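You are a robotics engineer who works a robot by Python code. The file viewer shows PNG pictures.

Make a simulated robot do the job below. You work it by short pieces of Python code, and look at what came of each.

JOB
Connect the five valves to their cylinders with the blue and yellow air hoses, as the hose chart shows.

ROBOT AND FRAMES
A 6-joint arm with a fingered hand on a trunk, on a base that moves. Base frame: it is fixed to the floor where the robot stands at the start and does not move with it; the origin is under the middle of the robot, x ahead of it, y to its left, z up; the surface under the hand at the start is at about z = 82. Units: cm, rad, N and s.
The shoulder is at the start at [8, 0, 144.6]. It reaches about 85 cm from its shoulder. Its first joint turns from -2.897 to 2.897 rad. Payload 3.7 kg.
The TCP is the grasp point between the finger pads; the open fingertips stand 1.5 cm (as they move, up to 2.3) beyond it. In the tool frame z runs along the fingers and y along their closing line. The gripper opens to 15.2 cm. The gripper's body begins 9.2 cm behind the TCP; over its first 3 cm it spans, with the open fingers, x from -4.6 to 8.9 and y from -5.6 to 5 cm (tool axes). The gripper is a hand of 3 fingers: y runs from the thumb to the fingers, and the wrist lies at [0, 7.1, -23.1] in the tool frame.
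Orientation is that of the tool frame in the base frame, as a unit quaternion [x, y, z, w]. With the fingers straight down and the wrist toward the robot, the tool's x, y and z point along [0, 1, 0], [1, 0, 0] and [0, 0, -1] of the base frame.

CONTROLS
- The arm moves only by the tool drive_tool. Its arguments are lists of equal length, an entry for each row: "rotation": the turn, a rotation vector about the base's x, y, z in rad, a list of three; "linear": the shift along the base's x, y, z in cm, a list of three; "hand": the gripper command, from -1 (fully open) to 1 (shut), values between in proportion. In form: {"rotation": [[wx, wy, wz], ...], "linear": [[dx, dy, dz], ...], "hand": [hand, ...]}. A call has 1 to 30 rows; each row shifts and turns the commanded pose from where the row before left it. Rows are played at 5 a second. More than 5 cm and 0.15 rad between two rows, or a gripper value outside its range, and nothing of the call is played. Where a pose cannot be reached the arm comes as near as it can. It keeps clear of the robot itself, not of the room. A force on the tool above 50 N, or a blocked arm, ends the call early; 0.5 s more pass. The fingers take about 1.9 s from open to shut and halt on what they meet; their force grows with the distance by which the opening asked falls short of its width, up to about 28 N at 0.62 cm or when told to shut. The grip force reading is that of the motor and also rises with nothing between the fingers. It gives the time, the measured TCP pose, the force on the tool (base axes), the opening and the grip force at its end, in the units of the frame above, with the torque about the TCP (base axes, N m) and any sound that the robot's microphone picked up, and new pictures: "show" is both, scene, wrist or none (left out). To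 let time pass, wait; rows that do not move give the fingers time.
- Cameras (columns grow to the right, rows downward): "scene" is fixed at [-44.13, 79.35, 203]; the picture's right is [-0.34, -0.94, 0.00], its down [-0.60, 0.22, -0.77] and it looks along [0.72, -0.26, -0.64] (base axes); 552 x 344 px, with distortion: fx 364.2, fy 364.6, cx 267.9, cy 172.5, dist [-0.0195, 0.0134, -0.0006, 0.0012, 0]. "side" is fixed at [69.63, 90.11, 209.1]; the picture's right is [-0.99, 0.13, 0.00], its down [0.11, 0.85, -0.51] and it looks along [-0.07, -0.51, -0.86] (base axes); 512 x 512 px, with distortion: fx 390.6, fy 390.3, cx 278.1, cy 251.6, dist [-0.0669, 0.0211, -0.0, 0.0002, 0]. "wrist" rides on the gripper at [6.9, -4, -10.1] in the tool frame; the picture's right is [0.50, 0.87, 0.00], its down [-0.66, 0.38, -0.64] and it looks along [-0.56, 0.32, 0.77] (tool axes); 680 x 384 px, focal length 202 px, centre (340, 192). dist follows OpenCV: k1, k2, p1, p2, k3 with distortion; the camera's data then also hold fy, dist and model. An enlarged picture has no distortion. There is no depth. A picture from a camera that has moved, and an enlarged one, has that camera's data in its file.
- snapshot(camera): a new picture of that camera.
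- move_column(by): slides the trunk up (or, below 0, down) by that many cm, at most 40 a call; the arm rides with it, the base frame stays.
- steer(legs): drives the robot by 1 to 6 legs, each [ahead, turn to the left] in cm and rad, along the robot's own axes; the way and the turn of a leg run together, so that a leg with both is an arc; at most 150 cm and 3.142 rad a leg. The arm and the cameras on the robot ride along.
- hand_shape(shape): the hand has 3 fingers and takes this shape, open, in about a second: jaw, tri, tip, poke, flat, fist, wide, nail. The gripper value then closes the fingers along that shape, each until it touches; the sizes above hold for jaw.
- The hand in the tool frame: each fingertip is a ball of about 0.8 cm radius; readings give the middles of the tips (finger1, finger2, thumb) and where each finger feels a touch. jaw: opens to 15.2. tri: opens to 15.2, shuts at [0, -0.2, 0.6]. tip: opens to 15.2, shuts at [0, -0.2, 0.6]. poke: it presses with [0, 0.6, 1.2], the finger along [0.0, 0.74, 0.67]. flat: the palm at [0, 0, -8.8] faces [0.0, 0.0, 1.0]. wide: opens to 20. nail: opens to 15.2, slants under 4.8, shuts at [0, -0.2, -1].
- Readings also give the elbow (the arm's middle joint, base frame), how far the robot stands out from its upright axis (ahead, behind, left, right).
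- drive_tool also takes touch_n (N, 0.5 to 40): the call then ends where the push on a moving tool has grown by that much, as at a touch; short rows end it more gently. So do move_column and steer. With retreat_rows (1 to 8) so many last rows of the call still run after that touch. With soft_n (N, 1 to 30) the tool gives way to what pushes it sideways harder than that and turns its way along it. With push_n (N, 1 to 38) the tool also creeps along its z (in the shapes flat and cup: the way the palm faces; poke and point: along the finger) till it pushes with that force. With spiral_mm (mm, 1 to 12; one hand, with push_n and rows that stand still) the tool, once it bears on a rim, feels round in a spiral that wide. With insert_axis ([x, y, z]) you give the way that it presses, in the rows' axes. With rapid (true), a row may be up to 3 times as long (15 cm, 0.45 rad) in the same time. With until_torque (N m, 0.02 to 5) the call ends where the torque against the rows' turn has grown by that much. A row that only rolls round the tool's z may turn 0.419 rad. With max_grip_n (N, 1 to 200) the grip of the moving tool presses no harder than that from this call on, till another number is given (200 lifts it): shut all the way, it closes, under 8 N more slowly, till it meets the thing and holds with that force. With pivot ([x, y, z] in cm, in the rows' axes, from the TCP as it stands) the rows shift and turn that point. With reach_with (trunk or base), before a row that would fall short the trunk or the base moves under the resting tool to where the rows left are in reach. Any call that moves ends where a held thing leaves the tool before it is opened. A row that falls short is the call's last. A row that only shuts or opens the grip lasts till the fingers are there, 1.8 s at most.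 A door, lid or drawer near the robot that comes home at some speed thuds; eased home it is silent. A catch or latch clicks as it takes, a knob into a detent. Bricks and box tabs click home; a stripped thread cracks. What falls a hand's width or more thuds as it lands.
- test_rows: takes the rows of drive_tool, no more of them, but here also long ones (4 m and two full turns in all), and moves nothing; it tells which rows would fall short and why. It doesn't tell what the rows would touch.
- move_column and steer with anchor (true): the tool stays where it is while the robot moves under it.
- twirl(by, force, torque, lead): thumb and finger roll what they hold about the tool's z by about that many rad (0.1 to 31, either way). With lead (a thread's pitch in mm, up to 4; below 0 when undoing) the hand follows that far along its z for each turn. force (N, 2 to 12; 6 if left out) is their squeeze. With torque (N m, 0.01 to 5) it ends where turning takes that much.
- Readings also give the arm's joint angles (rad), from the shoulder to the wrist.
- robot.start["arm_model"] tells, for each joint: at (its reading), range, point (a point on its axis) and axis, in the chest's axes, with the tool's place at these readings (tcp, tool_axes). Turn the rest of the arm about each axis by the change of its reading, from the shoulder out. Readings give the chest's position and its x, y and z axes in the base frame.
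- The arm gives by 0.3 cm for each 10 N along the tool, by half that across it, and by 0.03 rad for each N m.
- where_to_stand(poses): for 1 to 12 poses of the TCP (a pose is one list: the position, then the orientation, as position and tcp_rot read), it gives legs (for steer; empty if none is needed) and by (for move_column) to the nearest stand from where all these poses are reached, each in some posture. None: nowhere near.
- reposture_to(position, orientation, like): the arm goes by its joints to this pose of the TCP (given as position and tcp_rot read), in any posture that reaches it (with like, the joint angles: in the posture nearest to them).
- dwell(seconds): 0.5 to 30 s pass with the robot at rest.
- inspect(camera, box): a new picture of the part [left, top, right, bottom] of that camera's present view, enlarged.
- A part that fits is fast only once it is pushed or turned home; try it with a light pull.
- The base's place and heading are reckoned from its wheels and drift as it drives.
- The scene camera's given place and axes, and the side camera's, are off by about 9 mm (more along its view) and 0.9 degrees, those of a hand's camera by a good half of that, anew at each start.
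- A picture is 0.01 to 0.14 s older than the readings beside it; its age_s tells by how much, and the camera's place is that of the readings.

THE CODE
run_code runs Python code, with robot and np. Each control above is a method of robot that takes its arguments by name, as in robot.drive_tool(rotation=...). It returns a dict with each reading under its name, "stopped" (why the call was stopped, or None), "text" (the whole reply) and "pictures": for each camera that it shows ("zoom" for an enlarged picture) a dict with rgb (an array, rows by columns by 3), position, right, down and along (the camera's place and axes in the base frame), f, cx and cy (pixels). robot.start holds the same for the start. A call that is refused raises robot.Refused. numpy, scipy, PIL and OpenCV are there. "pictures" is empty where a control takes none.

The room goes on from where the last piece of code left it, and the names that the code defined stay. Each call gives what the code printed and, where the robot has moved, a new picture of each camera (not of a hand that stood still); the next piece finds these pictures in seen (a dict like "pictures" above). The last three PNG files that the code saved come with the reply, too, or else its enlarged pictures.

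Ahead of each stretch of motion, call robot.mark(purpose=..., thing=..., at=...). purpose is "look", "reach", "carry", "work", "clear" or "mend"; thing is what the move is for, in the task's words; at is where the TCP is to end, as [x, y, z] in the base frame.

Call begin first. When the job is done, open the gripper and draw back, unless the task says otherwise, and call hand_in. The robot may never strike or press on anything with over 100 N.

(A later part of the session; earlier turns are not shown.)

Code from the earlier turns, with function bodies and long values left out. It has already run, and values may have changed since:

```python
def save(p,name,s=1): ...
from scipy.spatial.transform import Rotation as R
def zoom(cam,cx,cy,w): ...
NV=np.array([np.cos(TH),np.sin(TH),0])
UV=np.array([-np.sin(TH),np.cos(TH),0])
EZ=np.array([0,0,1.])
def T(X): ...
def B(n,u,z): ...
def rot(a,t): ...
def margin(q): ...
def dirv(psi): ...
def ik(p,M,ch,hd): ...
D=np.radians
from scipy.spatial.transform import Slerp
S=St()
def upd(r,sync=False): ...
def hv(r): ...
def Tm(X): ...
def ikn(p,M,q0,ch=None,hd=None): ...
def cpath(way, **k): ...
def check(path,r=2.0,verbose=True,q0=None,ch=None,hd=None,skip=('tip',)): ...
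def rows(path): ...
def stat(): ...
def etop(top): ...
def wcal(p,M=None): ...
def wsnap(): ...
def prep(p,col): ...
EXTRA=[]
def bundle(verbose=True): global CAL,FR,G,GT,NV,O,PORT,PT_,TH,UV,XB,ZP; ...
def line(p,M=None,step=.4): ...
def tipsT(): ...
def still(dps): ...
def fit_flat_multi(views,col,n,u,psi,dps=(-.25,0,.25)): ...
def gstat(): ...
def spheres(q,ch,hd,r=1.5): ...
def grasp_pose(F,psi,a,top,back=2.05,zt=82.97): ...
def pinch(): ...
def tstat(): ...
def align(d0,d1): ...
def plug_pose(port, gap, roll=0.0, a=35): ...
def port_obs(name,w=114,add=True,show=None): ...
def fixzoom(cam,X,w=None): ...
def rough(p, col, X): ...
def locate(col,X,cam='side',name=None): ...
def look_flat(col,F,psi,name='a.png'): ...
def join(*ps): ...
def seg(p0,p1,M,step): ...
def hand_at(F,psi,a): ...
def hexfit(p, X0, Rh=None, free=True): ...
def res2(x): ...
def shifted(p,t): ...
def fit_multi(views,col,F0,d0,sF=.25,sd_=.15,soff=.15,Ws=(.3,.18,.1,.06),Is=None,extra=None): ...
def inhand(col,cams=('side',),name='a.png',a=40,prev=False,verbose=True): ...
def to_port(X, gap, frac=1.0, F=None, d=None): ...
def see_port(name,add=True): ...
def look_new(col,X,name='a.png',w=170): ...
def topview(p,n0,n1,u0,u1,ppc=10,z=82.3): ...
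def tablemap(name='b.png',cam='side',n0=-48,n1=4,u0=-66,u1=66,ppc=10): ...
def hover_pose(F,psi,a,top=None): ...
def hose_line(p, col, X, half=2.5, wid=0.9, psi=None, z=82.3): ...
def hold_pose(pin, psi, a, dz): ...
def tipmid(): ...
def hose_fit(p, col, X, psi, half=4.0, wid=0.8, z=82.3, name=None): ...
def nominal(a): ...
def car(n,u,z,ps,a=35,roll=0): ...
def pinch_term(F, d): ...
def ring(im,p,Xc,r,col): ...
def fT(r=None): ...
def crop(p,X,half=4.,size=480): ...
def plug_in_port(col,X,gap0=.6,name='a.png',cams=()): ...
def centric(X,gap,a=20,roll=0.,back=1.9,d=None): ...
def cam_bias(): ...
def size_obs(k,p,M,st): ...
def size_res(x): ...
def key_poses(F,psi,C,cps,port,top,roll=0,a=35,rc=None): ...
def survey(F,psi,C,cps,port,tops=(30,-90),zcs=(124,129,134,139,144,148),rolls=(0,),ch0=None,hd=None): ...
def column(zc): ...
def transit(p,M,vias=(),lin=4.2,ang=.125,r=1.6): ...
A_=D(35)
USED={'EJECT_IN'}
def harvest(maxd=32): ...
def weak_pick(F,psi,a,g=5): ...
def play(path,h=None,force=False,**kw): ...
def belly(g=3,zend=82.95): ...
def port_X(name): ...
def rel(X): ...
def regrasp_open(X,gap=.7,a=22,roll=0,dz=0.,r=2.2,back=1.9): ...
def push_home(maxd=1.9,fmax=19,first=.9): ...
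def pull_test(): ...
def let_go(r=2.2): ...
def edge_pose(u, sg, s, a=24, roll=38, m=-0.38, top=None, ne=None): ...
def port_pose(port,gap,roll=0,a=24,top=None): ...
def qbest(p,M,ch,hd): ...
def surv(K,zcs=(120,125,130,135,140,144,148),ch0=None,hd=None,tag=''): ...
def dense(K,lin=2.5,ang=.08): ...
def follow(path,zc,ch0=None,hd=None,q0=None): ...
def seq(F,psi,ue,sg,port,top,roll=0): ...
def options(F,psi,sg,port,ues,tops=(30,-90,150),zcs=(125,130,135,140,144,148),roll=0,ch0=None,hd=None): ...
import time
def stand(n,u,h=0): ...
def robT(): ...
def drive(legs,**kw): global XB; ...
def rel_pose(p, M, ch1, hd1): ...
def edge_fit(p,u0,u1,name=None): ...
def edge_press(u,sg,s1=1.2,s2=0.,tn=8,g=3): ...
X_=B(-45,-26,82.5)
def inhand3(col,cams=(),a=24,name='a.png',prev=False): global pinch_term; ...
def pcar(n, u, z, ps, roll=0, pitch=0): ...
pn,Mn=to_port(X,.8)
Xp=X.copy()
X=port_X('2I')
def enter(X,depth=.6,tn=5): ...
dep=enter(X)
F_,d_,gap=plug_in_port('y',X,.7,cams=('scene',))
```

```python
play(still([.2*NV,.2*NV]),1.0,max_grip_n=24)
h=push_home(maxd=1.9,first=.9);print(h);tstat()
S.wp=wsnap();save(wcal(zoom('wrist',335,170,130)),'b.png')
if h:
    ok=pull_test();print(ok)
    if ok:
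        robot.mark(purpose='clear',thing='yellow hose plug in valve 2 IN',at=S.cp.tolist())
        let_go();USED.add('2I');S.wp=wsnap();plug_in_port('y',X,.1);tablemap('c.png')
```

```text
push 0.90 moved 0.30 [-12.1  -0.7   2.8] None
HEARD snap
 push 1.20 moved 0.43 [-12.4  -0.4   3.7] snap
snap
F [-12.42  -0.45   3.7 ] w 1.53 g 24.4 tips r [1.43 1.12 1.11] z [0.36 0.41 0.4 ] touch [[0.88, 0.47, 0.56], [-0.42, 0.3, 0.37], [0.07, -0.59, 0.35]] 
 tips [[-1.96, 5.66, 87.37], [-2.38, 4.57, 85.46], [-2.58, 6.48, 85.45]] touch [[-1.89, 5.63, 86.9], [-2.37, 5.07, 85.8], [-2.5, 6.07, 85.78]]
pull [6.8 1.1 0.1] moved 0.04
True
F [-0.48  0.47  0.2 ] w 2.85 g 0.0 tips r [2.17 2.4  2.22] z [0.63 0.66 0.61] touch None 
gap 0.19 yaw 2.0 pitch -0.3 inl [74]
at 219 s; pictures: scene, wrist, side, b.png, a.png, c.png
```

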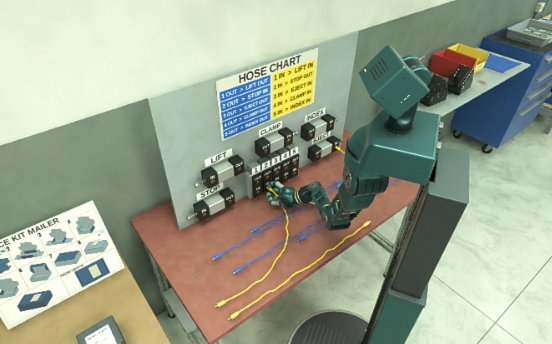

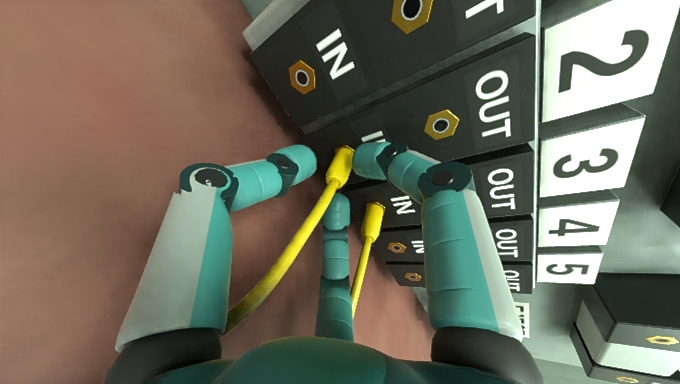

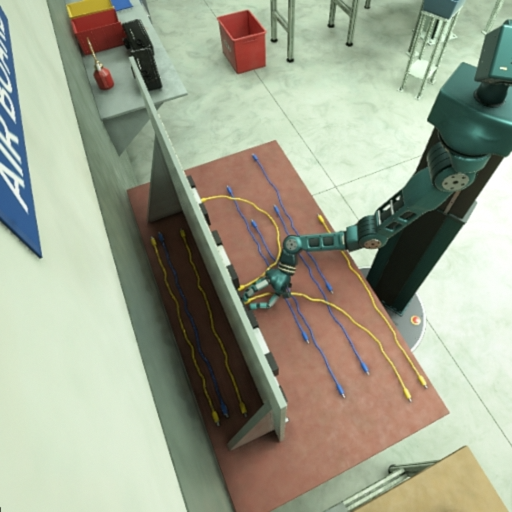

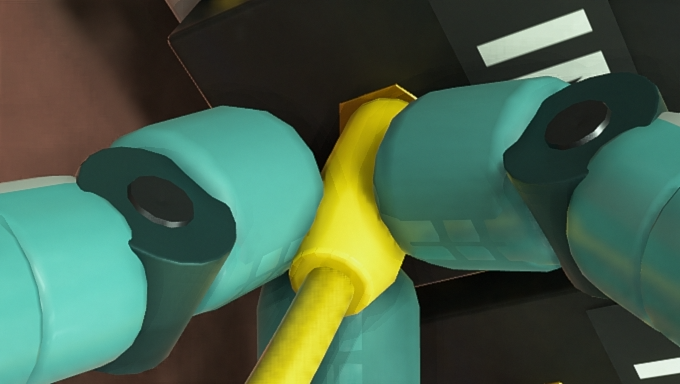

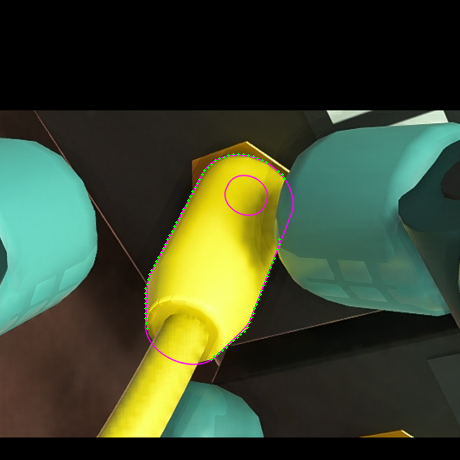

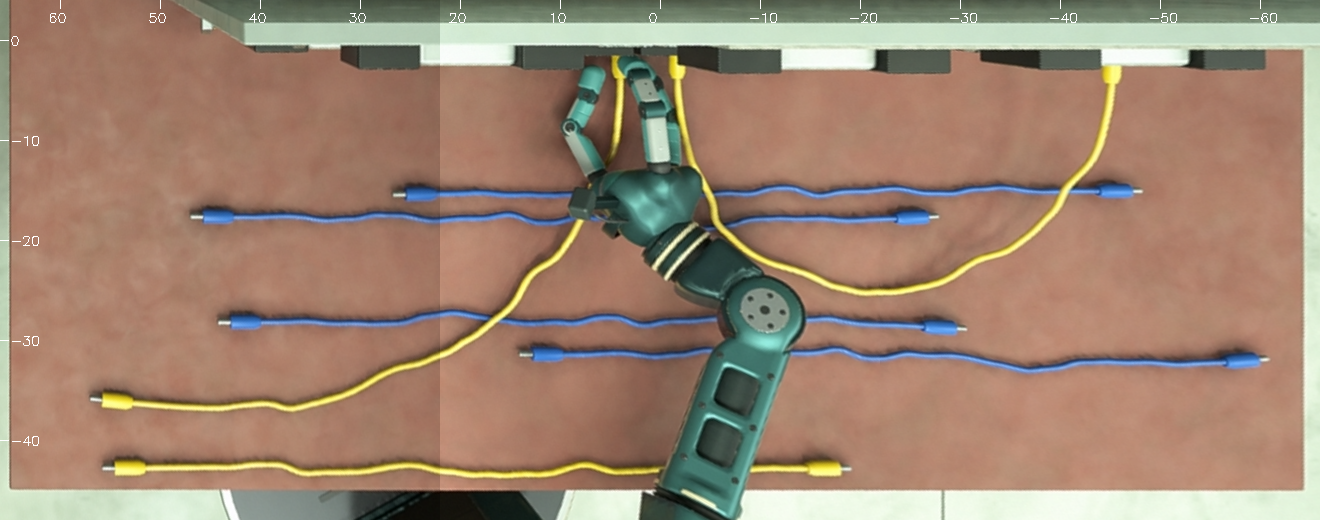

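```python
print(FR)
EXTRA.append(lambda x:[(x[68]-x[65]-0.001)/.002]);bundle(False);print(FR)
def weak_pick(F,psi,a,g=5,back=1.85):
    pg,Mg=grasp_pose(F,psi,a,S.top,back=back);pg=pg+(S.cp-S.p)*[1,1,0]
    robot.mark(purpose='reach',thing=S.thing,at=pg.tolist())
    r=play(join(line(pg+1.0*EZ,Mg,.7),seg(pg+1.0*EZ,pg-.45*EZ,Mg,.29)),touch_n=3.5);zt=tipsT()[:,2];S.ztouch=np.sort(zt)[:2].mean()
    r=play(still([0*EZ]*3),hv(1.24),max_grip_n=g);print('pinch: tips z %.2f'%S.ztouch,end=' ');gstat()
    t=S.r.get('touch');return bool(t) and sum(v is not None for v in t)>=2
def retreat_vias(up=7):
    return [(S.cp-3.*NV+2.5*EZ,S.cM),(S.cp-7*NV+up*EZ,S.cM)]
S.thing='yellow hose plug'
F,psi,im=locate('y',B(-36,54.3,82.66),name='c.png')
options(F,psi,1,'STOP_OUT',(45,),tops=(30,),zcs=(137.4,141))
ph,Mh=hover_pose(F,psi,A_)
path,o=transit(ph,Mh,vias=retreat_vias()+[(ph+6*EZ-3*dirv(psi),Mh)]);print(Tm(path[0])[::2].round(0).tolist())
```

```text
[[ 0.31 77.9  31.1 ]
 [ 0.31 77.73 30.98]
 [ 0.31 77.7  30.71]]
[[ 0.31 77.88 31.11]
 [ 0.31 77.71 30.98]
 [ 0.31 77.73 30.71]]
side F [-35.72  55.76] yaw 82.8 e 0.67
top 30 ue 45  zc137 m0.30 st0.10 q4 -1.7>-0.9; zc141 m0.40 st0.10 q4 -1.6>-0.8;
rows 20 joint margin 0.08 max step 0.22 clear (2.3, 'finger', 'table', 0) end q [-0.17  0.06  1.62  0.8  -1.72  0.09]
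  low 86.9 n max -4.0
[[-4.0, 6.0, 87.0], [-9.0, 5.0, 92.0], [-11.0, 11.0, 94.0], [-12.0, 19.0, 94.0], [-14.0, 27.0, 94.0], [-18.0, 34.0, 94.0], [-23.0, 40.0, 94.0], [-29.0, 45.0, 94.0], [-36.0, 49.0, 93.0], [-36.0, 53.0, 88.0]]
at 219 s; pictures: c.png
```

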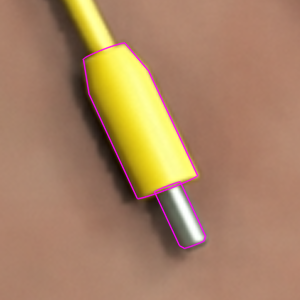

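```python
def goto_hover(F,psi,vias,up=4.5,nopen=5):
    ph,Mh=hover_pose(F,psi,A_);path,o=transit(ph,Mh,vias=list(vias)+[(ph+up*EZ,Mh)])
    assert o and o[0]>.02 and o[2][0]>0.5 and o[1]<.4
    robot.mark(purpose='reach',thing=S.thing,at=ph.tolist());n=len(path[0]);play(path,[S.h]*min(nopen,n-3)+[hv(1.62)]*(n-min(nopen,n-3)));stat()
goto_hover(F,psi,retreat_vias())
F,psi=look_flat('y',F,psi);save(S.wp,'b.png',2)
save(topview(wcal(S.wp),-50,-32,40,66,30,z=81.96),'c.png')
```

```text
rows 20 joint margin 0.18 max step 0.22 clear (2.3, 'finger', 'table', 0) end q [-0.17  0.06  1.62  0.8  -1.72  0.09]
  low 86.9 n max -4.0
T [-35.9   53.01  86.91] err [ 0.14  0.17 -0.05] 0.006 F [ 0.98  0.42 -1.3 ] q [-0.17  0.06  1.62  0.8  -1.72  0.09] zc 137.5 tips r [1.66 1.67 1.64] z [0.61 0.5  0.67] grip 0.0 
flat [-35.56  55.52] yaw 83.7 shift [ 0.16 -0.24] inl 23 e 0.74
at 223 s; pictures: scene, wrist, side, a.png, b.png, c.png
```

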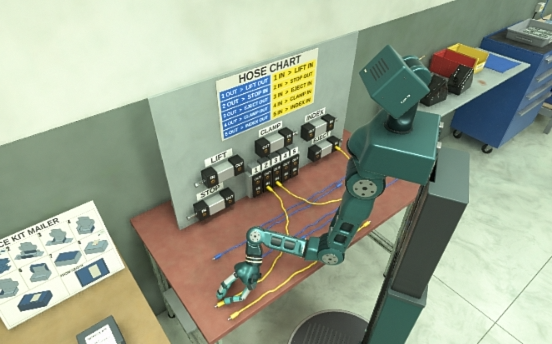

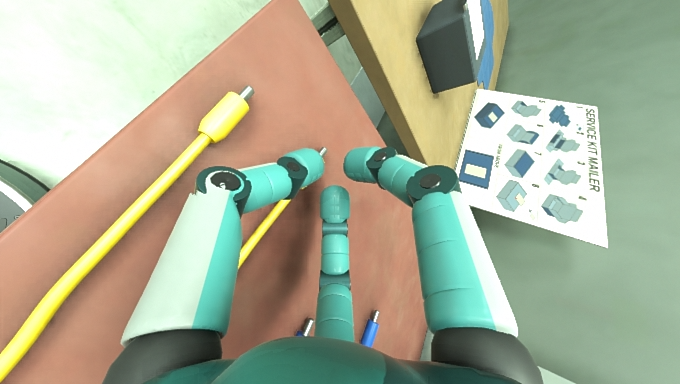

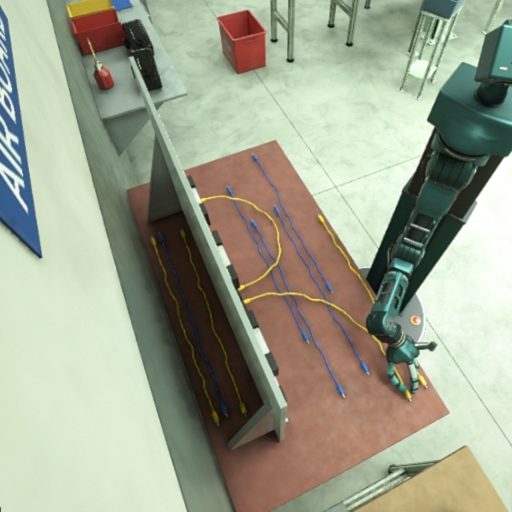

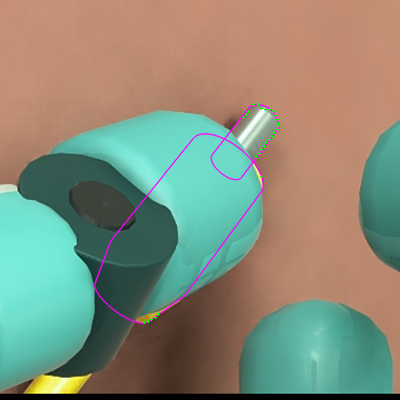

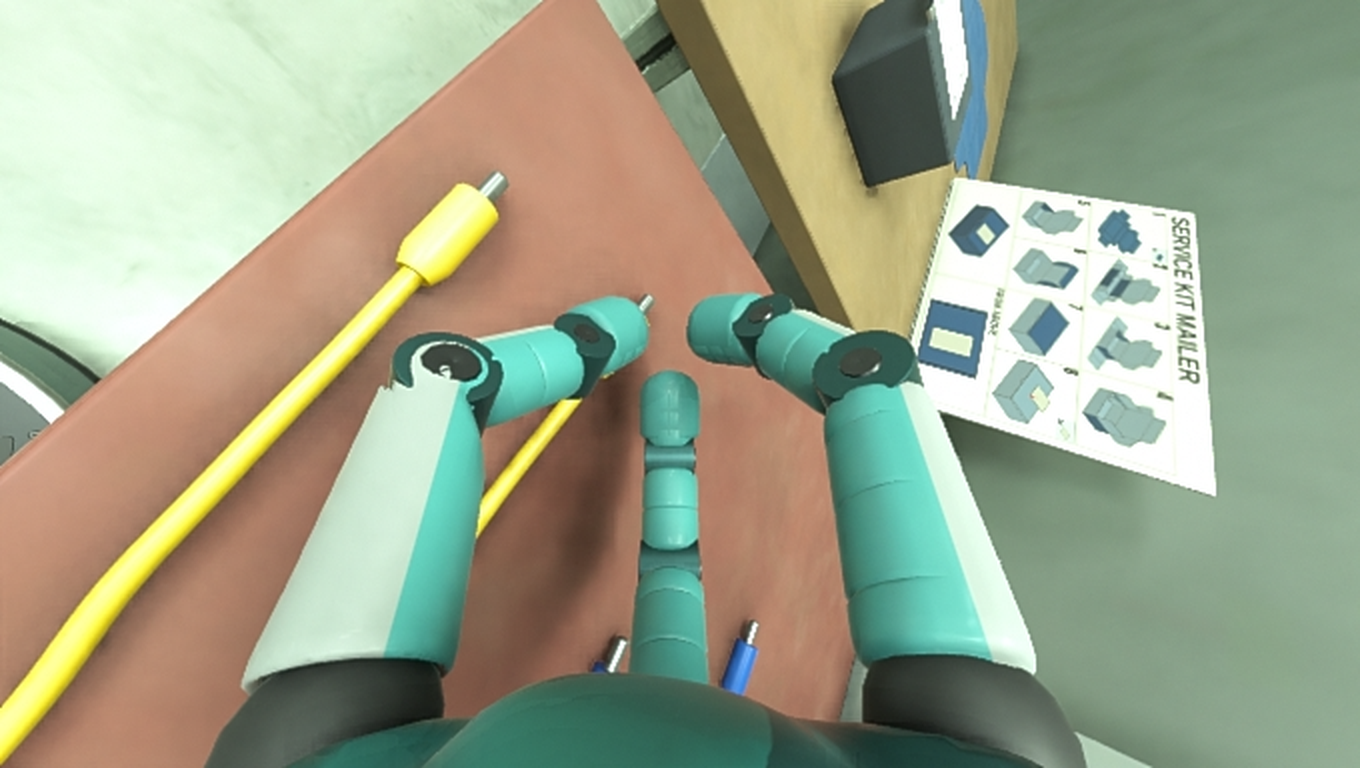

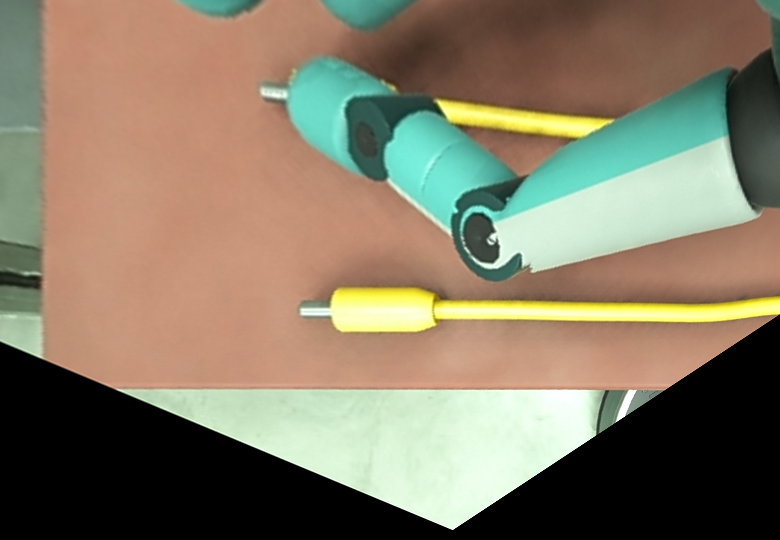

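```python
def hover_pose(F,psi,a,top=None):
    top=S.top if top is None else top;pg,Mg=grasp_pose(F,psi,a,top,back=1.85);return pg+2.7*EZ-.8*dirv(psi)+(.8 if top==30 else -.8)*dirv(psi+np.pi/2),Mg
e=edge_fit(wcal(S.wp),42,62);NE=e[0]-.03 if e else -44.93
def to_edge(ue,sg,h=2.2,roll=39,vias=None):
    pe,Me=edge_pose(ue,sg,1.9,roll=roll);off=S.cp-S.p;off[2]=0
    robot.mark(purpose='carry',thing=S.thing,at=pe.tolist())
    dist=np.linalg.norm((pe-S.cp)[:2]);way=[(S.cp+min(1.2,.25*dist)*EZ,S.cM)]
    if vias is None:
        mid=(S.cp*.55+pe*.45);mid[2]=S.cp[2]+h;way.append((mid,Slerp([0,1],R.from_matrix([S.cM,Me]))(.35).as_matrix()))
    else: way+=vias
    path=cpath(way+[(pe,Me)],lin=1.6,ang=.065);o=check(path,1.4);assert o and o[0]>.02 and o[1]<.3
    play(path,max_grip_n=6);gstat();t=S.r.get('touch');return bool(t) and sum(v is not None for v in t)>=2
def seat(ue,sg,roll=39,col='y'):
    off=S.cp-S.p;ss=[1.45,1.1,.92,.85,.8,.7,.52,.35,.18,.05,.05];H=[S.h]*3+[hv(1.7)]*8
    K=[edge_pose(ue,sg,s,roll=roll) for s in ss];robot.mark(purpose='work',thing=S.thing,at=K[-1][0].tolist())
    r=play((np.array([k[0]+off for k in K]),np.array([k[1] for k in K])),H,touch_n=10);up=rot(dirv(sg*np.pi/2),-sg*D(roll))@EZ
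    print('sunk, stopped',bool(r['stopped']),'s %.2f'%((S.p-K[-1][0])@up+.05),'side %.2f'%((S.p-K[-1][0])@np.cross(dirv(sg*np.pi/2),up)));tstat();S.up=up
    S.wp=wsnap();save(wcal(zoom('wrist',334,172,114)),'c.png');return not r['stopped']
def close_lift(col):
    up=S.up;play(still([.04*up]*3),hv(1.0),max_grip_n=16);gstat()
    play(still([.1*up,.5*up,.8*up+.3*EZ,.5*up+.9*EZ]));gstat();t=S.r.get('touch');return bool(t) and sum(v is not None for v in t)==3
ok=weak_pick(F,psi,A_) and to_edge(45,1);print(ok);stat()
if ok: ok=seat(45,1)
X_=B(-45,45,82.5);save(np.hstack([crop(fixzoom(c,X_,60),X_,4,460) for c in('side','scene')]),'b.png')
```

```text
edge n -44.96 at u 52.9 slope 0.002 pts 107 44.9 60.8
pinch: tips z 82.94 F [0.85 0.04 0.9 ] w 1.57 g 3.9 tips r [1.16 1.44 1.64] z [0.39 0.67 0.67] touch [None, [-1.08, 0.18, 0.62], [-0.41, -1.19, 0.82]] 
rows 15 joint margin 0.34 max step 0.09 clear (1.5, 'finger', 'table', 0) end q [-0.42 -0.5   1.9   0.48 -0.98 -0.38]
SHORT: ["out of reach, approached as far as the arm can: row 11 (row 11: the arm would meet the robot's body; short by 0.9 cm and 0.052 rad)"]
F [-0.16 -0.16 -0.3 ] w 1.44 g 5.2 tips r [0.84 1.35 1.56] z [0.35 0.63 0.62] touch [None, [-1.08, 0.13, 0.71], [-0.3, -1.03, 0.73]] 
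True
T [-44.03  46.61  85.67] err [0. 0. 0.] 0.000 F [-0.16 -0.16 -0.3 ] q [-0.3  -0.36  1.94  0.57 -1.33 -0.25] zc 137.5 tips r [0.84 1.35 1.56] z [0.35 0.63 0.62] grip 5.2 
Traceback (most recent call last):
  File "code126", line 23, in <module>
    if ok: ok=seat(45,1)
              ~~~~^^^^^^
  File "code126", line 16, in seat
    r=play((np.array([k[0]+off for k in K]),np.array([k[1] for k in K])),H,touch_n=10);up=rot(dirv(sg*np.pi/2),-sg*D(roll))@EZ
  File "code92", line 8, in play
    r=robot.drive_tool(rotation=w[i:i+30].tolist(),linear=l[i:i+30].tolist(),hand=[float(v) for v in H[i:i+30]],**kw)
Refused: row 1 steps farther than a row can; nothing moved
at 229 s; pictures: scene, wrist, side
```

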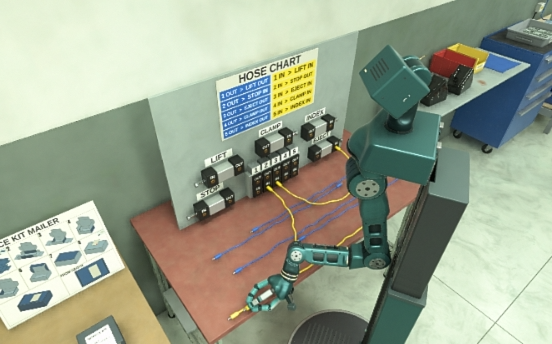

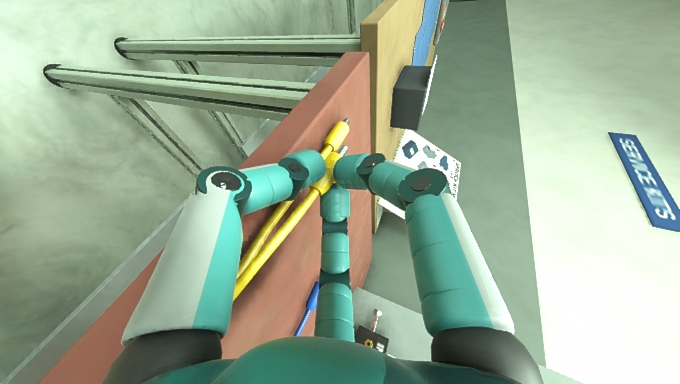

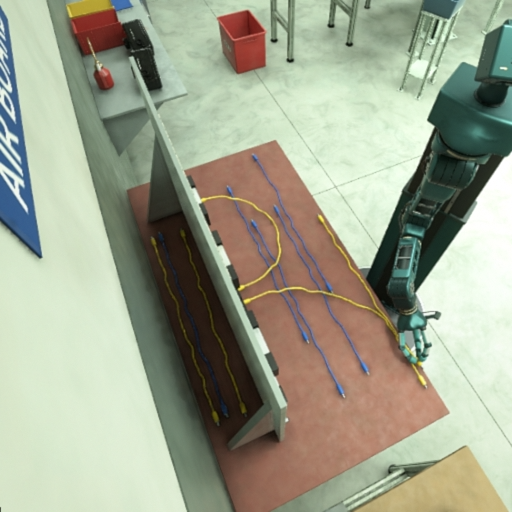

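```python
for ue in(45,47,48.5):
    for zc in(137.5,141,144,147):
        ch=S.ch.copy();ch[2]=zc;q=ikn(*edge_pose(ue,1,0,roll=39),S.q,ch);q2=ikn(*port_pose('STOP_OUT',-1.3),S.q,ch)
        print(ue,zc,q, 'back %.2f'%(-np.sin(q[1])*np.cos(q[0])),'port',q2)
print(S.r['elbow'],T(S.r['elbow']),S.r['trunk travel left (down, up)'])
```

```text
45 137.5 [-0.34 -0.47  1.82  0.53 -0.98 -0.48] back 0.42 port [ 0.36  0.17  1.45  0.64 -0.91  0.61]
45 141 [-0.34 -0.43  1.65  0.58 -0.87 -0.56] back 0.39 port [ 0.36  0.19  1.29  0.72 -0.8   0.5 ]
45 144 [-0.34 -0.38  1.5   0.64 -0.78 -0.65] back 0.35 port [ 0.36  0.22  1.13  0.81 -0.7   0.36]
45 147 [-0.34 -0.32  1.32  0.72 -0.69 -0.76] back 0.30 port [ 0.36  0.27  0.92  0.97 -0.61  0.17]
47 137.5 [-0.43 -0.42  1.8   0.48 -0.95 -0.37] back 0.37 port [ 0.36  0.17  1.45  0.64 -0.91  0.61]
47 141 [-0.43 -0.38  1.63  0.53 -0.84 -0.45] back 0.34 port [ 0.36  0.19  1.29  0.72 -0.8   0.5 ]
47 144 [-0.43 -0.34  1.47  0.59 -0.74 -0.54] back 0.30 port [ 0.36  0.22  1.13  0.81 -0.7   0.36]
47 147 [-0.43 -0.28  1.29  0.68 -0.65 -0.65] back 0.25 port [ 0.36  0.27  0.92  0.97 -0.61  0.17]
48.5 137.5 [-0.49 -0.39  1.78  0.45 -0.94 -0.3 ] back 0.33 port [ 0.36  0.17  1.45  0.64 -0.91  0.61]
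48.5 141 [-0.49 -0.35  1.61  0.5  -0.82 -0.38] back 0.30 port [ 0.36  0.19  1.29  0.72 -0.8   0.5 ]
48.5 144 [-0.49 -0.31  1.45  0.56 -0.72 -0.46] back 0.27 port [ 0.36  0.22  1.13  0.81 -0.7   0.36]
48.5 147 [-0.49 -0.25  1.27  0.65 -0.62 -0.58] back 0.22 port [ 0.36  0.27  0.92  0.97 -0.61  0.17]
[14.9, 19.87, 104.29] [-63.12   8.96 104.29] [-73.5, 10.5]
at 229 s; pictures: none, as the robot has not moved
```

```python
def play(path,h=None,force=False,**kw):
    w,l=rows(path);n=len(l);h=S.h if h is None else h
    H=np.full(n,h) if np.isscalar(h) else np.array(h)
    if not force:
        o=check(path,1.3,verbose=False)
        if o is None or o[0]<-.01: raise Exception('path not reachable %s'%(o,))
        k=int(np.ceil(n/30));w2,l2=rows((path[0][::-k][::-1],path[1][::-k][::-1]))
        if np.abs(l).sum()>3:
            t=robot.test_rows(rotation=w2.tolist(),linear=l2.tolist(),hand=[float(v) for v in H[::-k][::-1]])['text']
            if 'would fall short' in t: raise Exception(t)
    for i in range(0,n,30):
        r=robot.drive_tool(rotation=w[i:i+30].tolist(),linear=l[i:i+30].tolist(),hand=[float(v) for v in H[i:i+30]],**kw)
        j=min(n,i+30)-1;short='out of reach' in r['text'];upd(r,bool(r['stopped']) or short);S.h=float(H[j])
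        if r.get('heard'): print('HEARD',r['heard'])
        if short: raise Exception([l for l in r['text'].split('\n') if 'out of reach' in l])
        if r['stopped']:
            if 'changed by as much' not in r['stopped']: print('STOP:',r['stopped'])
            return r
        S.cp=path[0][j].copy();S.cM=path[1][j].copy()
    return r
def follow(path,zc,ch0=None,hd=None,q0=None):
    ch=(S.ch if ch0 is None else ch0).copy();ch[2]=zc;hd=S.hd if hd is None else hd;out=[]
    starts=ik(path[0][0],path[1][0],ch,hd) if q0 is None else [q0]
    for q in starts:
        qs=q.copy();mm=margin(q);st=0;el=q[2];ok=True;bk=-1
        if mm<-.05: continue
        for p,M in zip(*path):
            q2=ikn(p,M,q,ch,hd)
            if q2 is None: ok=False;break
            st=max(st,np.abs(q2-q).max());q=q2;mm=min(mm,margin(q));el=min(el,q[2]);bk=max(bk,-np.sin(q[1])*np.cos(q[0]))
            if mm<-.1 or st>1.5: ok=False;break
        if ok: out.append((round(float(min(mm,el-.3,3*(.33-bk))),2),round(float(st),2),qs,q))
    return out
def anchor(zc):
    r=upd(robot.move_column(by=float(zc-S.ch[2]),anchor=True))
    if r['stopped'] or 'out of reach' in r['text']: print('anchor:',r['stopped'],[l for l in r['text'].split('\n') if 'out of reach' in l]);upd(r,True)
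anchor(143.5);upd(S.r,True);stat();gstat()
pe,Me=edge_pose(47.5,1,1.9,roll=39);path=cpath([(pe,Me)],lin=1.2,ang=.06,ease=1);check(path,1.4);play(path);stat();gstat()
ok=seat(47.5,1)
X_=B(-45,47.5,82.5);save(np.hstack([crop(fixzoom(c,X_,60),X_,4,460) for c in('side','scene')]),'b.png')
```

```text
T [-43.98  46.64  85.67] err [0. 0. 0.] 0.000 F [-1.24  1.03 -0.6 ] q [-0.3  -0.32  1.68  0.61 -1.16 -0.37] zc 143.23 tips r [0.84 1.46 1.56] z [0.35 0.67 0.62] grip 5.0 
F [-1.24  1.03 -0.6 ] w 1.49 g 5.0 tips r [0.84 1.46 1.56] z [0.35 0.67 0.62] touch [None, [-1.11, 0.07, 0.73], [-0.41, -1.13, 0.66]] 
rows 6 joint margin 0.77 max step 0.08 clear (1.7, 'finger', 'table', 0) end q [-0.53 -0.38  1.6   0.5  -0.77 -0.36]
T [-46.83  47.15  84.31] err [-0.16  0.11  0.11] 0.002 F [-0.26  0.5  -0.2 ] q [-0.54 -0.38  1.6   0.5  -0.77 -0.35] zc 143.23 tips r [0.84 1.46 1.44] z [0.35 0.67 0.54] grip 4.8 
F [-0.26  0.5  -0.2 ] w 1.46 g 4.8 tips r [0.84 1.46 1.44] z [0.35 0.67 0.54] touch [None, [-1.17, 0.11, 0.66], [-0.32, -1.09, 0.66]] 
sunk, stopped False s 0.02 side 0.02
F [-1.66 -1.57  0.4 ] w 1.85 g 0.1 tips r [1.45 1.79 1.64] z [0.47 0.55 0.55] touch [[0.68, 0.25, 0.78], None, None] 
 tips [[-46.25, 47.98, 83.62], [-43.65, 47.09, 82.92], [-45.98, 47.12, 81.09]] touch [[-45.82, 47.96, 82.93]]
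at 235 s; pictures: scene, wrist, side, c.png, b.png
```

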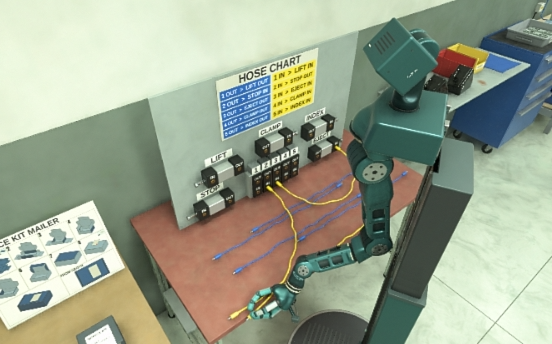

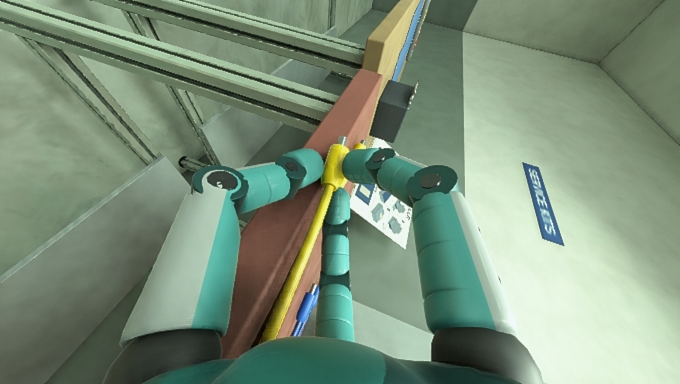

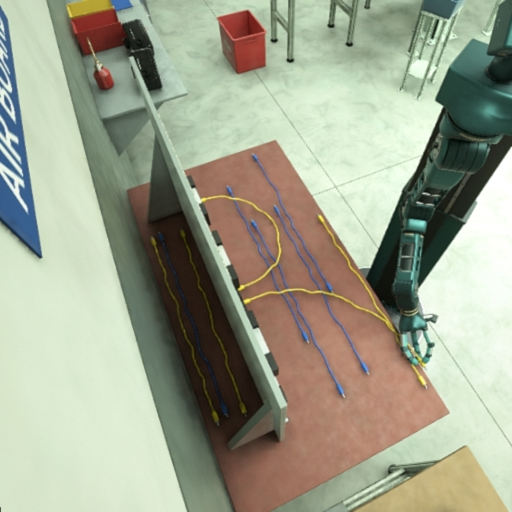

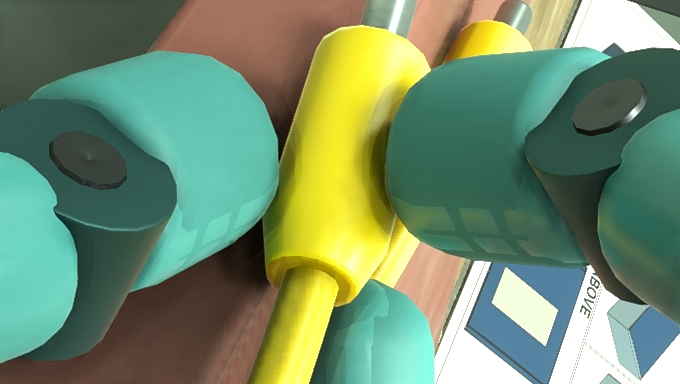

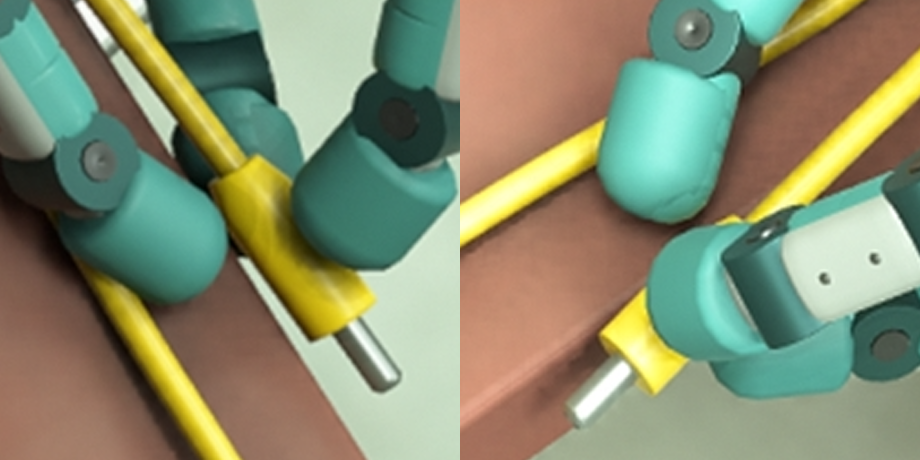

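```python
ok=close_lift('y');print(ok);tstat()
F_,d_=inhand3('y',cams=('side','scene'));print(S.dt,S.Ft)
```

```text
F [ 0.57 -0.18  1.1 ] w 1.21 g 11.1 tips r [1.28 1.13 1.41] z [0.54 0.48 0.59] touch [[0.72, 0.21, 0.68], [-0.53, 0.3, 0.53], [0.07, -0.81, 0.58]] 
Traceback (most recent call last):
  File "code129", line 1, in <module>
    ok=close_lift('y');print(ok);tstat()
  File "code126", line 21, in close_lift
    play(still([.1*up,.5*up,.8*up+.3*EZ,.5*up+.9*EZ]));gstat();t=S.r.get('touch');return bool(t) and sum(v is not None for v in t)==3
    ~~~~^^^^^^^^^^^^^^^^^^^^^^^^^^^^^^^^^^^^^^^^^^^^^^
  File "code128", line 10, in play
    if 'would fall short' in t: raise Exception(t)
                                ^^^^^^^^^^^^^^^^^^
Exception: would fall short: row 4 (row 4: the arm would meet the robot's body; short by 0.5 cm and 0.0 rad; no clear posture reaches the last pose from here; it does with the base 10.0 cm ahead and 0.0 to the left; it does with the tool turned by [-0.244, 0.017, 0.07] rad about the base axes; with reach_with the robot looks for a place from which the rows are in reach)
fingertips at the last pose, as now bent (base frame): [[18.0, 61.7, 86.3], [20.0, 61.5, 85.5], [18.4, 61.1, 84.0]]
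at 236 s; pictures: scene, wrist, side
```

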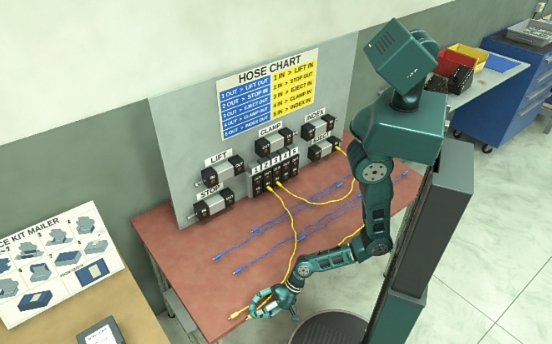

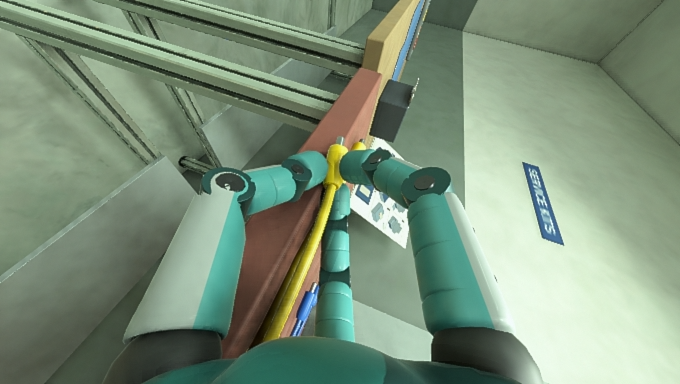

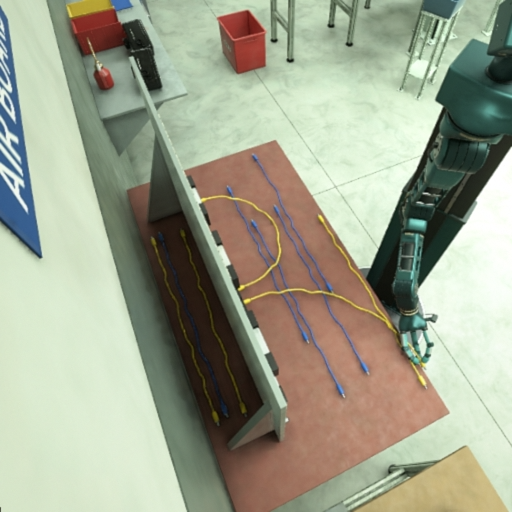

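```python
def inhand3(col,cams=(),a=24,name='a.png',prev=False):
    e_=etop(S.top);ez=np.array([0,0,1.])
    if not prev:
        best=None;pc_=wcal(zoom('wrist',334,168,114));I=[prep(pc_,col)];sd=np.cross(e_,ez)
        for ya in(-14,-7,0,7,14):
            for aa in(a-7,a,a+7):
                dt=np.cos(D(aa))*ez+np.sin(D(aa))*e_+np.tan(D(ya))*sd;dt/=np.linalg.norm(dt);Ft=S.tips.mean(0)+1.9*dt
                o=fit_multi([pc_],col,S.p+S.M@Ft,S.M@dt,Is=I,extra=pinch_term,Ws=(.3,.15,.08))
                if best is None or o[4][0]>best[4][0]: best=o
        S.Ft=S.M.T@(best[0]-S.p);S.dt=S.M.T@best[1]
    F,d=inhand(col,cams,name,prev=True);print(' lower tips behind F %.2f'%((F-tipmid())@d),'top %.2f'%((F-S.p-S.M@S.tips[(30,150,-90).index(S.top)])@d),'dist',[round(float(np.linalg.norm(np.cross(S.p+S.M@t-F,d))),2) for t in S.tips],'side %.1f'%np.degrees(np.arcsin(S.dt@np.cross(e_,ez))));return F,d
t0=time.time();F_,d_=inhand3('y',cams=('side','scene'));print(time.time()-t0)
up=S.up
pp,Mp=plug_pose('STOP_OUT',1.8,0,24)
way=[(S.cp+.7*up+.3*EZ,S.cM),(S.cp+.9*up+2.3*EZ+1*UV,rot(UV,D(5))@S.cM),pcar(-35,47,90,62,-15),pcar(-17,32,91.5,15,0),pcar(-7.5,27,89.8,0),(pp,Mp)]
path=cpath(way,lin=3.,ang=.1);o=check(path,1.4);print(follow(path,S.ch[2],q0=S.q))
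```

```text
in hand: moved [-0.01  0.01  0.03] turned 0.1 beta 21.7 inl [48, 62, 43] | yaw 95.7 pitch -12.1 tip [-45.89  50.53  81.61] offs [array([ 0.26, -0.12, -0.07]), array([ 0.15, -0.11,  0.1 ])]
 lower tips behind F 2.30 top 1.74 dist [1.42, 1.23, 1.1] side 12.1
19.048609733581543
rows 25 joint margin 0.73 max step 0.12 clear (1.7, 'palm', 'table', 0) end q [ 0.2   0.08  1.26  0.49 -0.39  0.8 ]
[(-0.16, 0.12, array([-0.45, -0.35,  1.51,  0.57, -0.76, -0.49]), array([ 0.2 ,  0.08,  1.26,  0.49, -0.39,  0.8 ]))]
at 236 s; pictures: a.png
```

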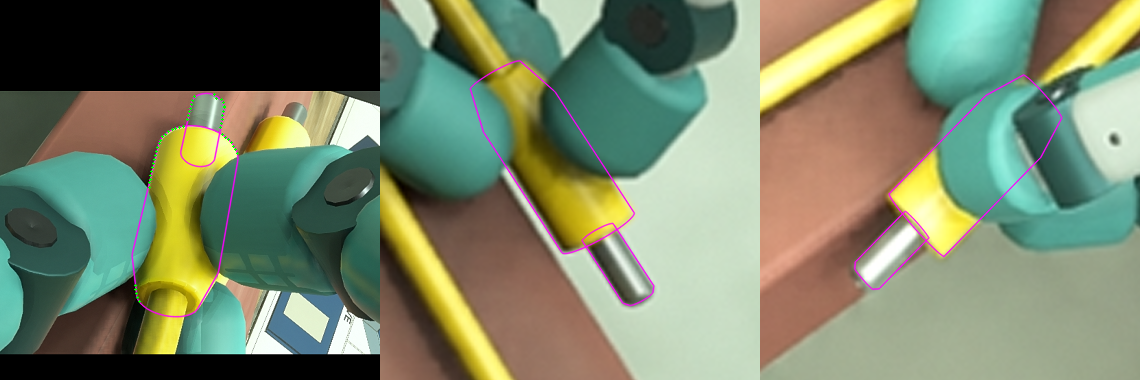

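```python
def carry(way,port,lin=3.,ang=.1):
    path=cpath(way,lin=lin,ang=ang);o=check(path,1.4);fo=follow(path,S.ch[2],q0=S.q);print('body/joint margin',fo[0][:2] if fo else None)
    assert o and o[0]>.03 and o[1]<.35 and o[2][0]>0
    robot.mark(purpose='carry',thing=S.thing+' to '+nice(port),at=way[-1][0].tolist())
    play(path);stat();gstat()
def nice(p): return 'valve %s %s'%(p[0],{'I':'IN','O':'OUT'}[p[1]]) if p[0].isdigit() else p.replace('_',' ')
way=[(S.cp+.6*up+.4*EZ,S.cM),(S.cp+.7*up+2.4*EZ+1.5*UV+.3*NV,S.cM),pcar(-36,50,87.5,98,-18),pcar(-21,43,90.5,62,-3),pcar(-11,31,91,18),pcar(-6.5,27,89.6,2),(pp,Mp)]
carry(way,'STOP_OUT')
harvest();bundle(False)
X=port_X('STOP_OUT');F_,d_=inhand3('y',cams=('scene',),prev=True);print(rel(X));save(S.wp,'b.png',2)
```

```text
rows 26 joint margin 0.60 max step 0.17 clear (0.9, 'finger', 'table', 3) end q [ 0.2   0.08  1.26  0.49 -0.39  0.8 ]
body/joint margin (0.04, 0.17)
T [-5.88 26.28 89.54] err [-0.04 -0.21 -0.08] 0.013 F [1.   1.15 0.1 ] q [ 0.21  0.08  1.25  0.53 -0.39  0.76] zc 143.23 tips r [1.27 1.13 1.41] z [0.63 0.48 0.59] grip 11.6 
F [1.   1.15 0.1 ] w 1.13 g 11.6 tips r [1.27 1.13 1.41] z [0.63 0.48 0.59] touch [[0.68, 0.36, 0.75], [-0.5, 0.29, 0.49], [0.12, -0.76, 0.65]] 
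ports [('1I', [0.38, -0.84, -0.24]), ('STOP_OUT', [0.2, -0.14, -0.08])]
STOP_OUT seen [ 0.04 26.54 89.24] model [-0.07 26.6  89.27] e 1.05 n 188
in hand: moved [-0.02 -0.01  0.14] turned 2.2 beta 19.6 inl [44, 38] | yaw 0.1 pitch -1.6 tip [-1.91 26.48 89.14] offs [array([0.01, 0.05, 0.01])]
 lower tips behind F 2.41 top 1.82 dist [1.37, 1.23, 1.11] side 11.6
[1.89 0.09 0.13]
at 241 s; pictures: scene, wrist, side, a.png, b.png
```

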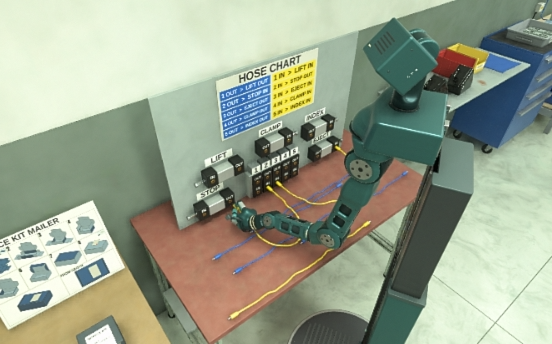

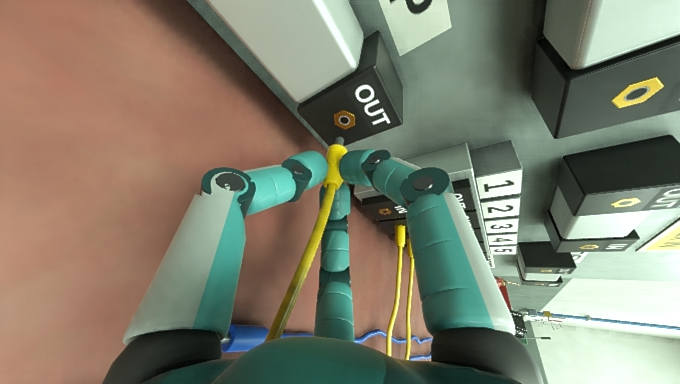

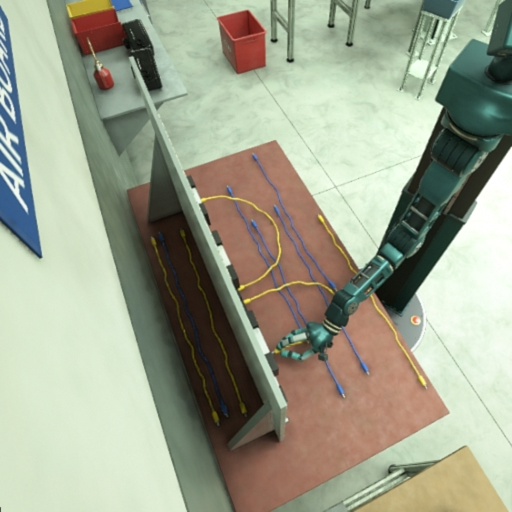

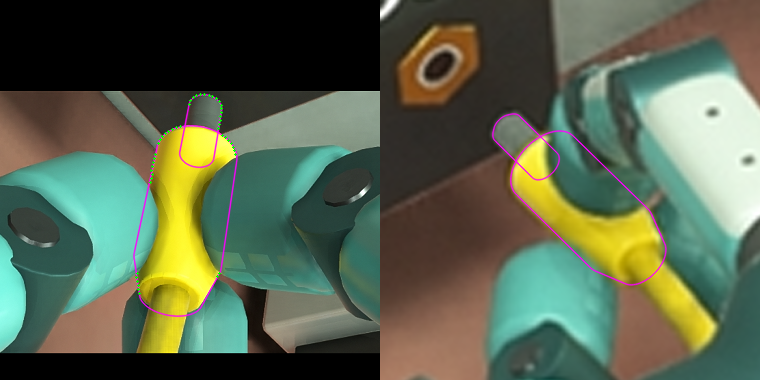

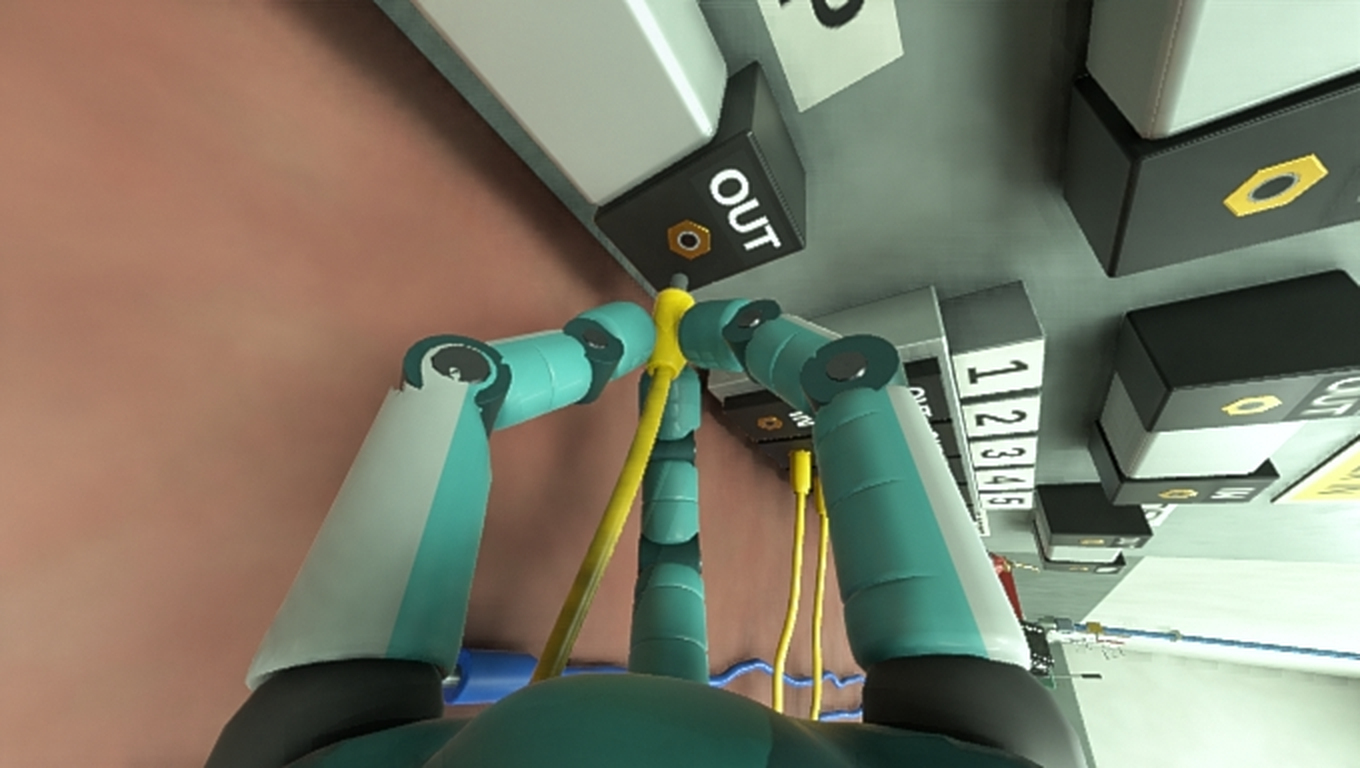

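```python
def enter(X,depth=.5,tn=9):
    g0=rel(X)[0];pn,Mn=to_port(X,.35);p2=pn+(.35+depth)*NV;p0=S.p.copy()
    r=play(join(line(pn,Mn,.45),seg(pn,p2,Mn,.22),(np.array([p2]),np.array([Mn]))),touch_n=tn);dep=(S.p-p0)@NV-g0
    print('entered %.2f, stopped'%dep,bool(r['stopped']),end=' ');gstat();return dep,-fT()[0],bool(r['stopped'])
def finish(port,col,X):
    robot.mark(purpose='work',thing=S.thing+' into '+nice(port),at=(S.cp+(rel(X)[0]+1.25)*NV).tolist())
    dep,f,st=enter(X)
    if st or f>6.5 or dep<.1:
        S.wp=wsnap();plug_in_port(col,X,.8,cams=('scene',));return False
    return home(port,col,X,first=1.35-f/12)
def home(port,col,X,first=1.1):
    play(still([.15*NV]),1.0,max_grip_n=24)
    h=push_home(maxd=2.1,first=first);gstat()
    if not h: S.wp=wsnap();plug_in_port(col,X,.5,cams=('scene',));return False
    ok=pull_test()
    if ok:
        robot.mark(purpose='clear',thing=S.thing+' in '+nice(port),at=S.cp.tolist())
        let_go();USED.add(port);S.wp=wsnap();plug_in_port(col,X,.1);tablemap('c.png');print(len(USED),'seated')
    return ok
print(finish('STOP_OUT','y',X))
```

```text
entered 0.33, stopped False F [-4.21  0.3   0.5 ] w 1.18 g 16.0 tips r [1.24 1.07 1.25] z [0.48 0.49 0.45] touch [[0.69, 0.31, 0.55], [-0.5, 0.37, 0.57], [0.03, -0.76, 0.49]] 
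HEARD snap
 push 1.00 moved 0.59 [-8.6  0.1  1.3] snap
F [-8.57  0.13  1.3 ] w 1.22 g 23.6 tips r [1.24 1.07 1.25] z [0.48 0.49 0.45] touch [[0.64, 0.24, 0.74], [-0.48, 0.32, 0.49], [0.05, -0.75, 0.53]] 
pull [ 5.8 -0.4  0.4] moved 0.06
F [ 0.27 -1.45  0.  ] w 2.87 g 0.1 tips r [2.26 2.24 2.21] z [0.62 0.52 0.57] touch None 
gap 0.25 yaw -0.8 pitch -0.4 inl [97]
4 seated
True
at 249 s; pictures: scene, wrist, side, a.png, c.png
```

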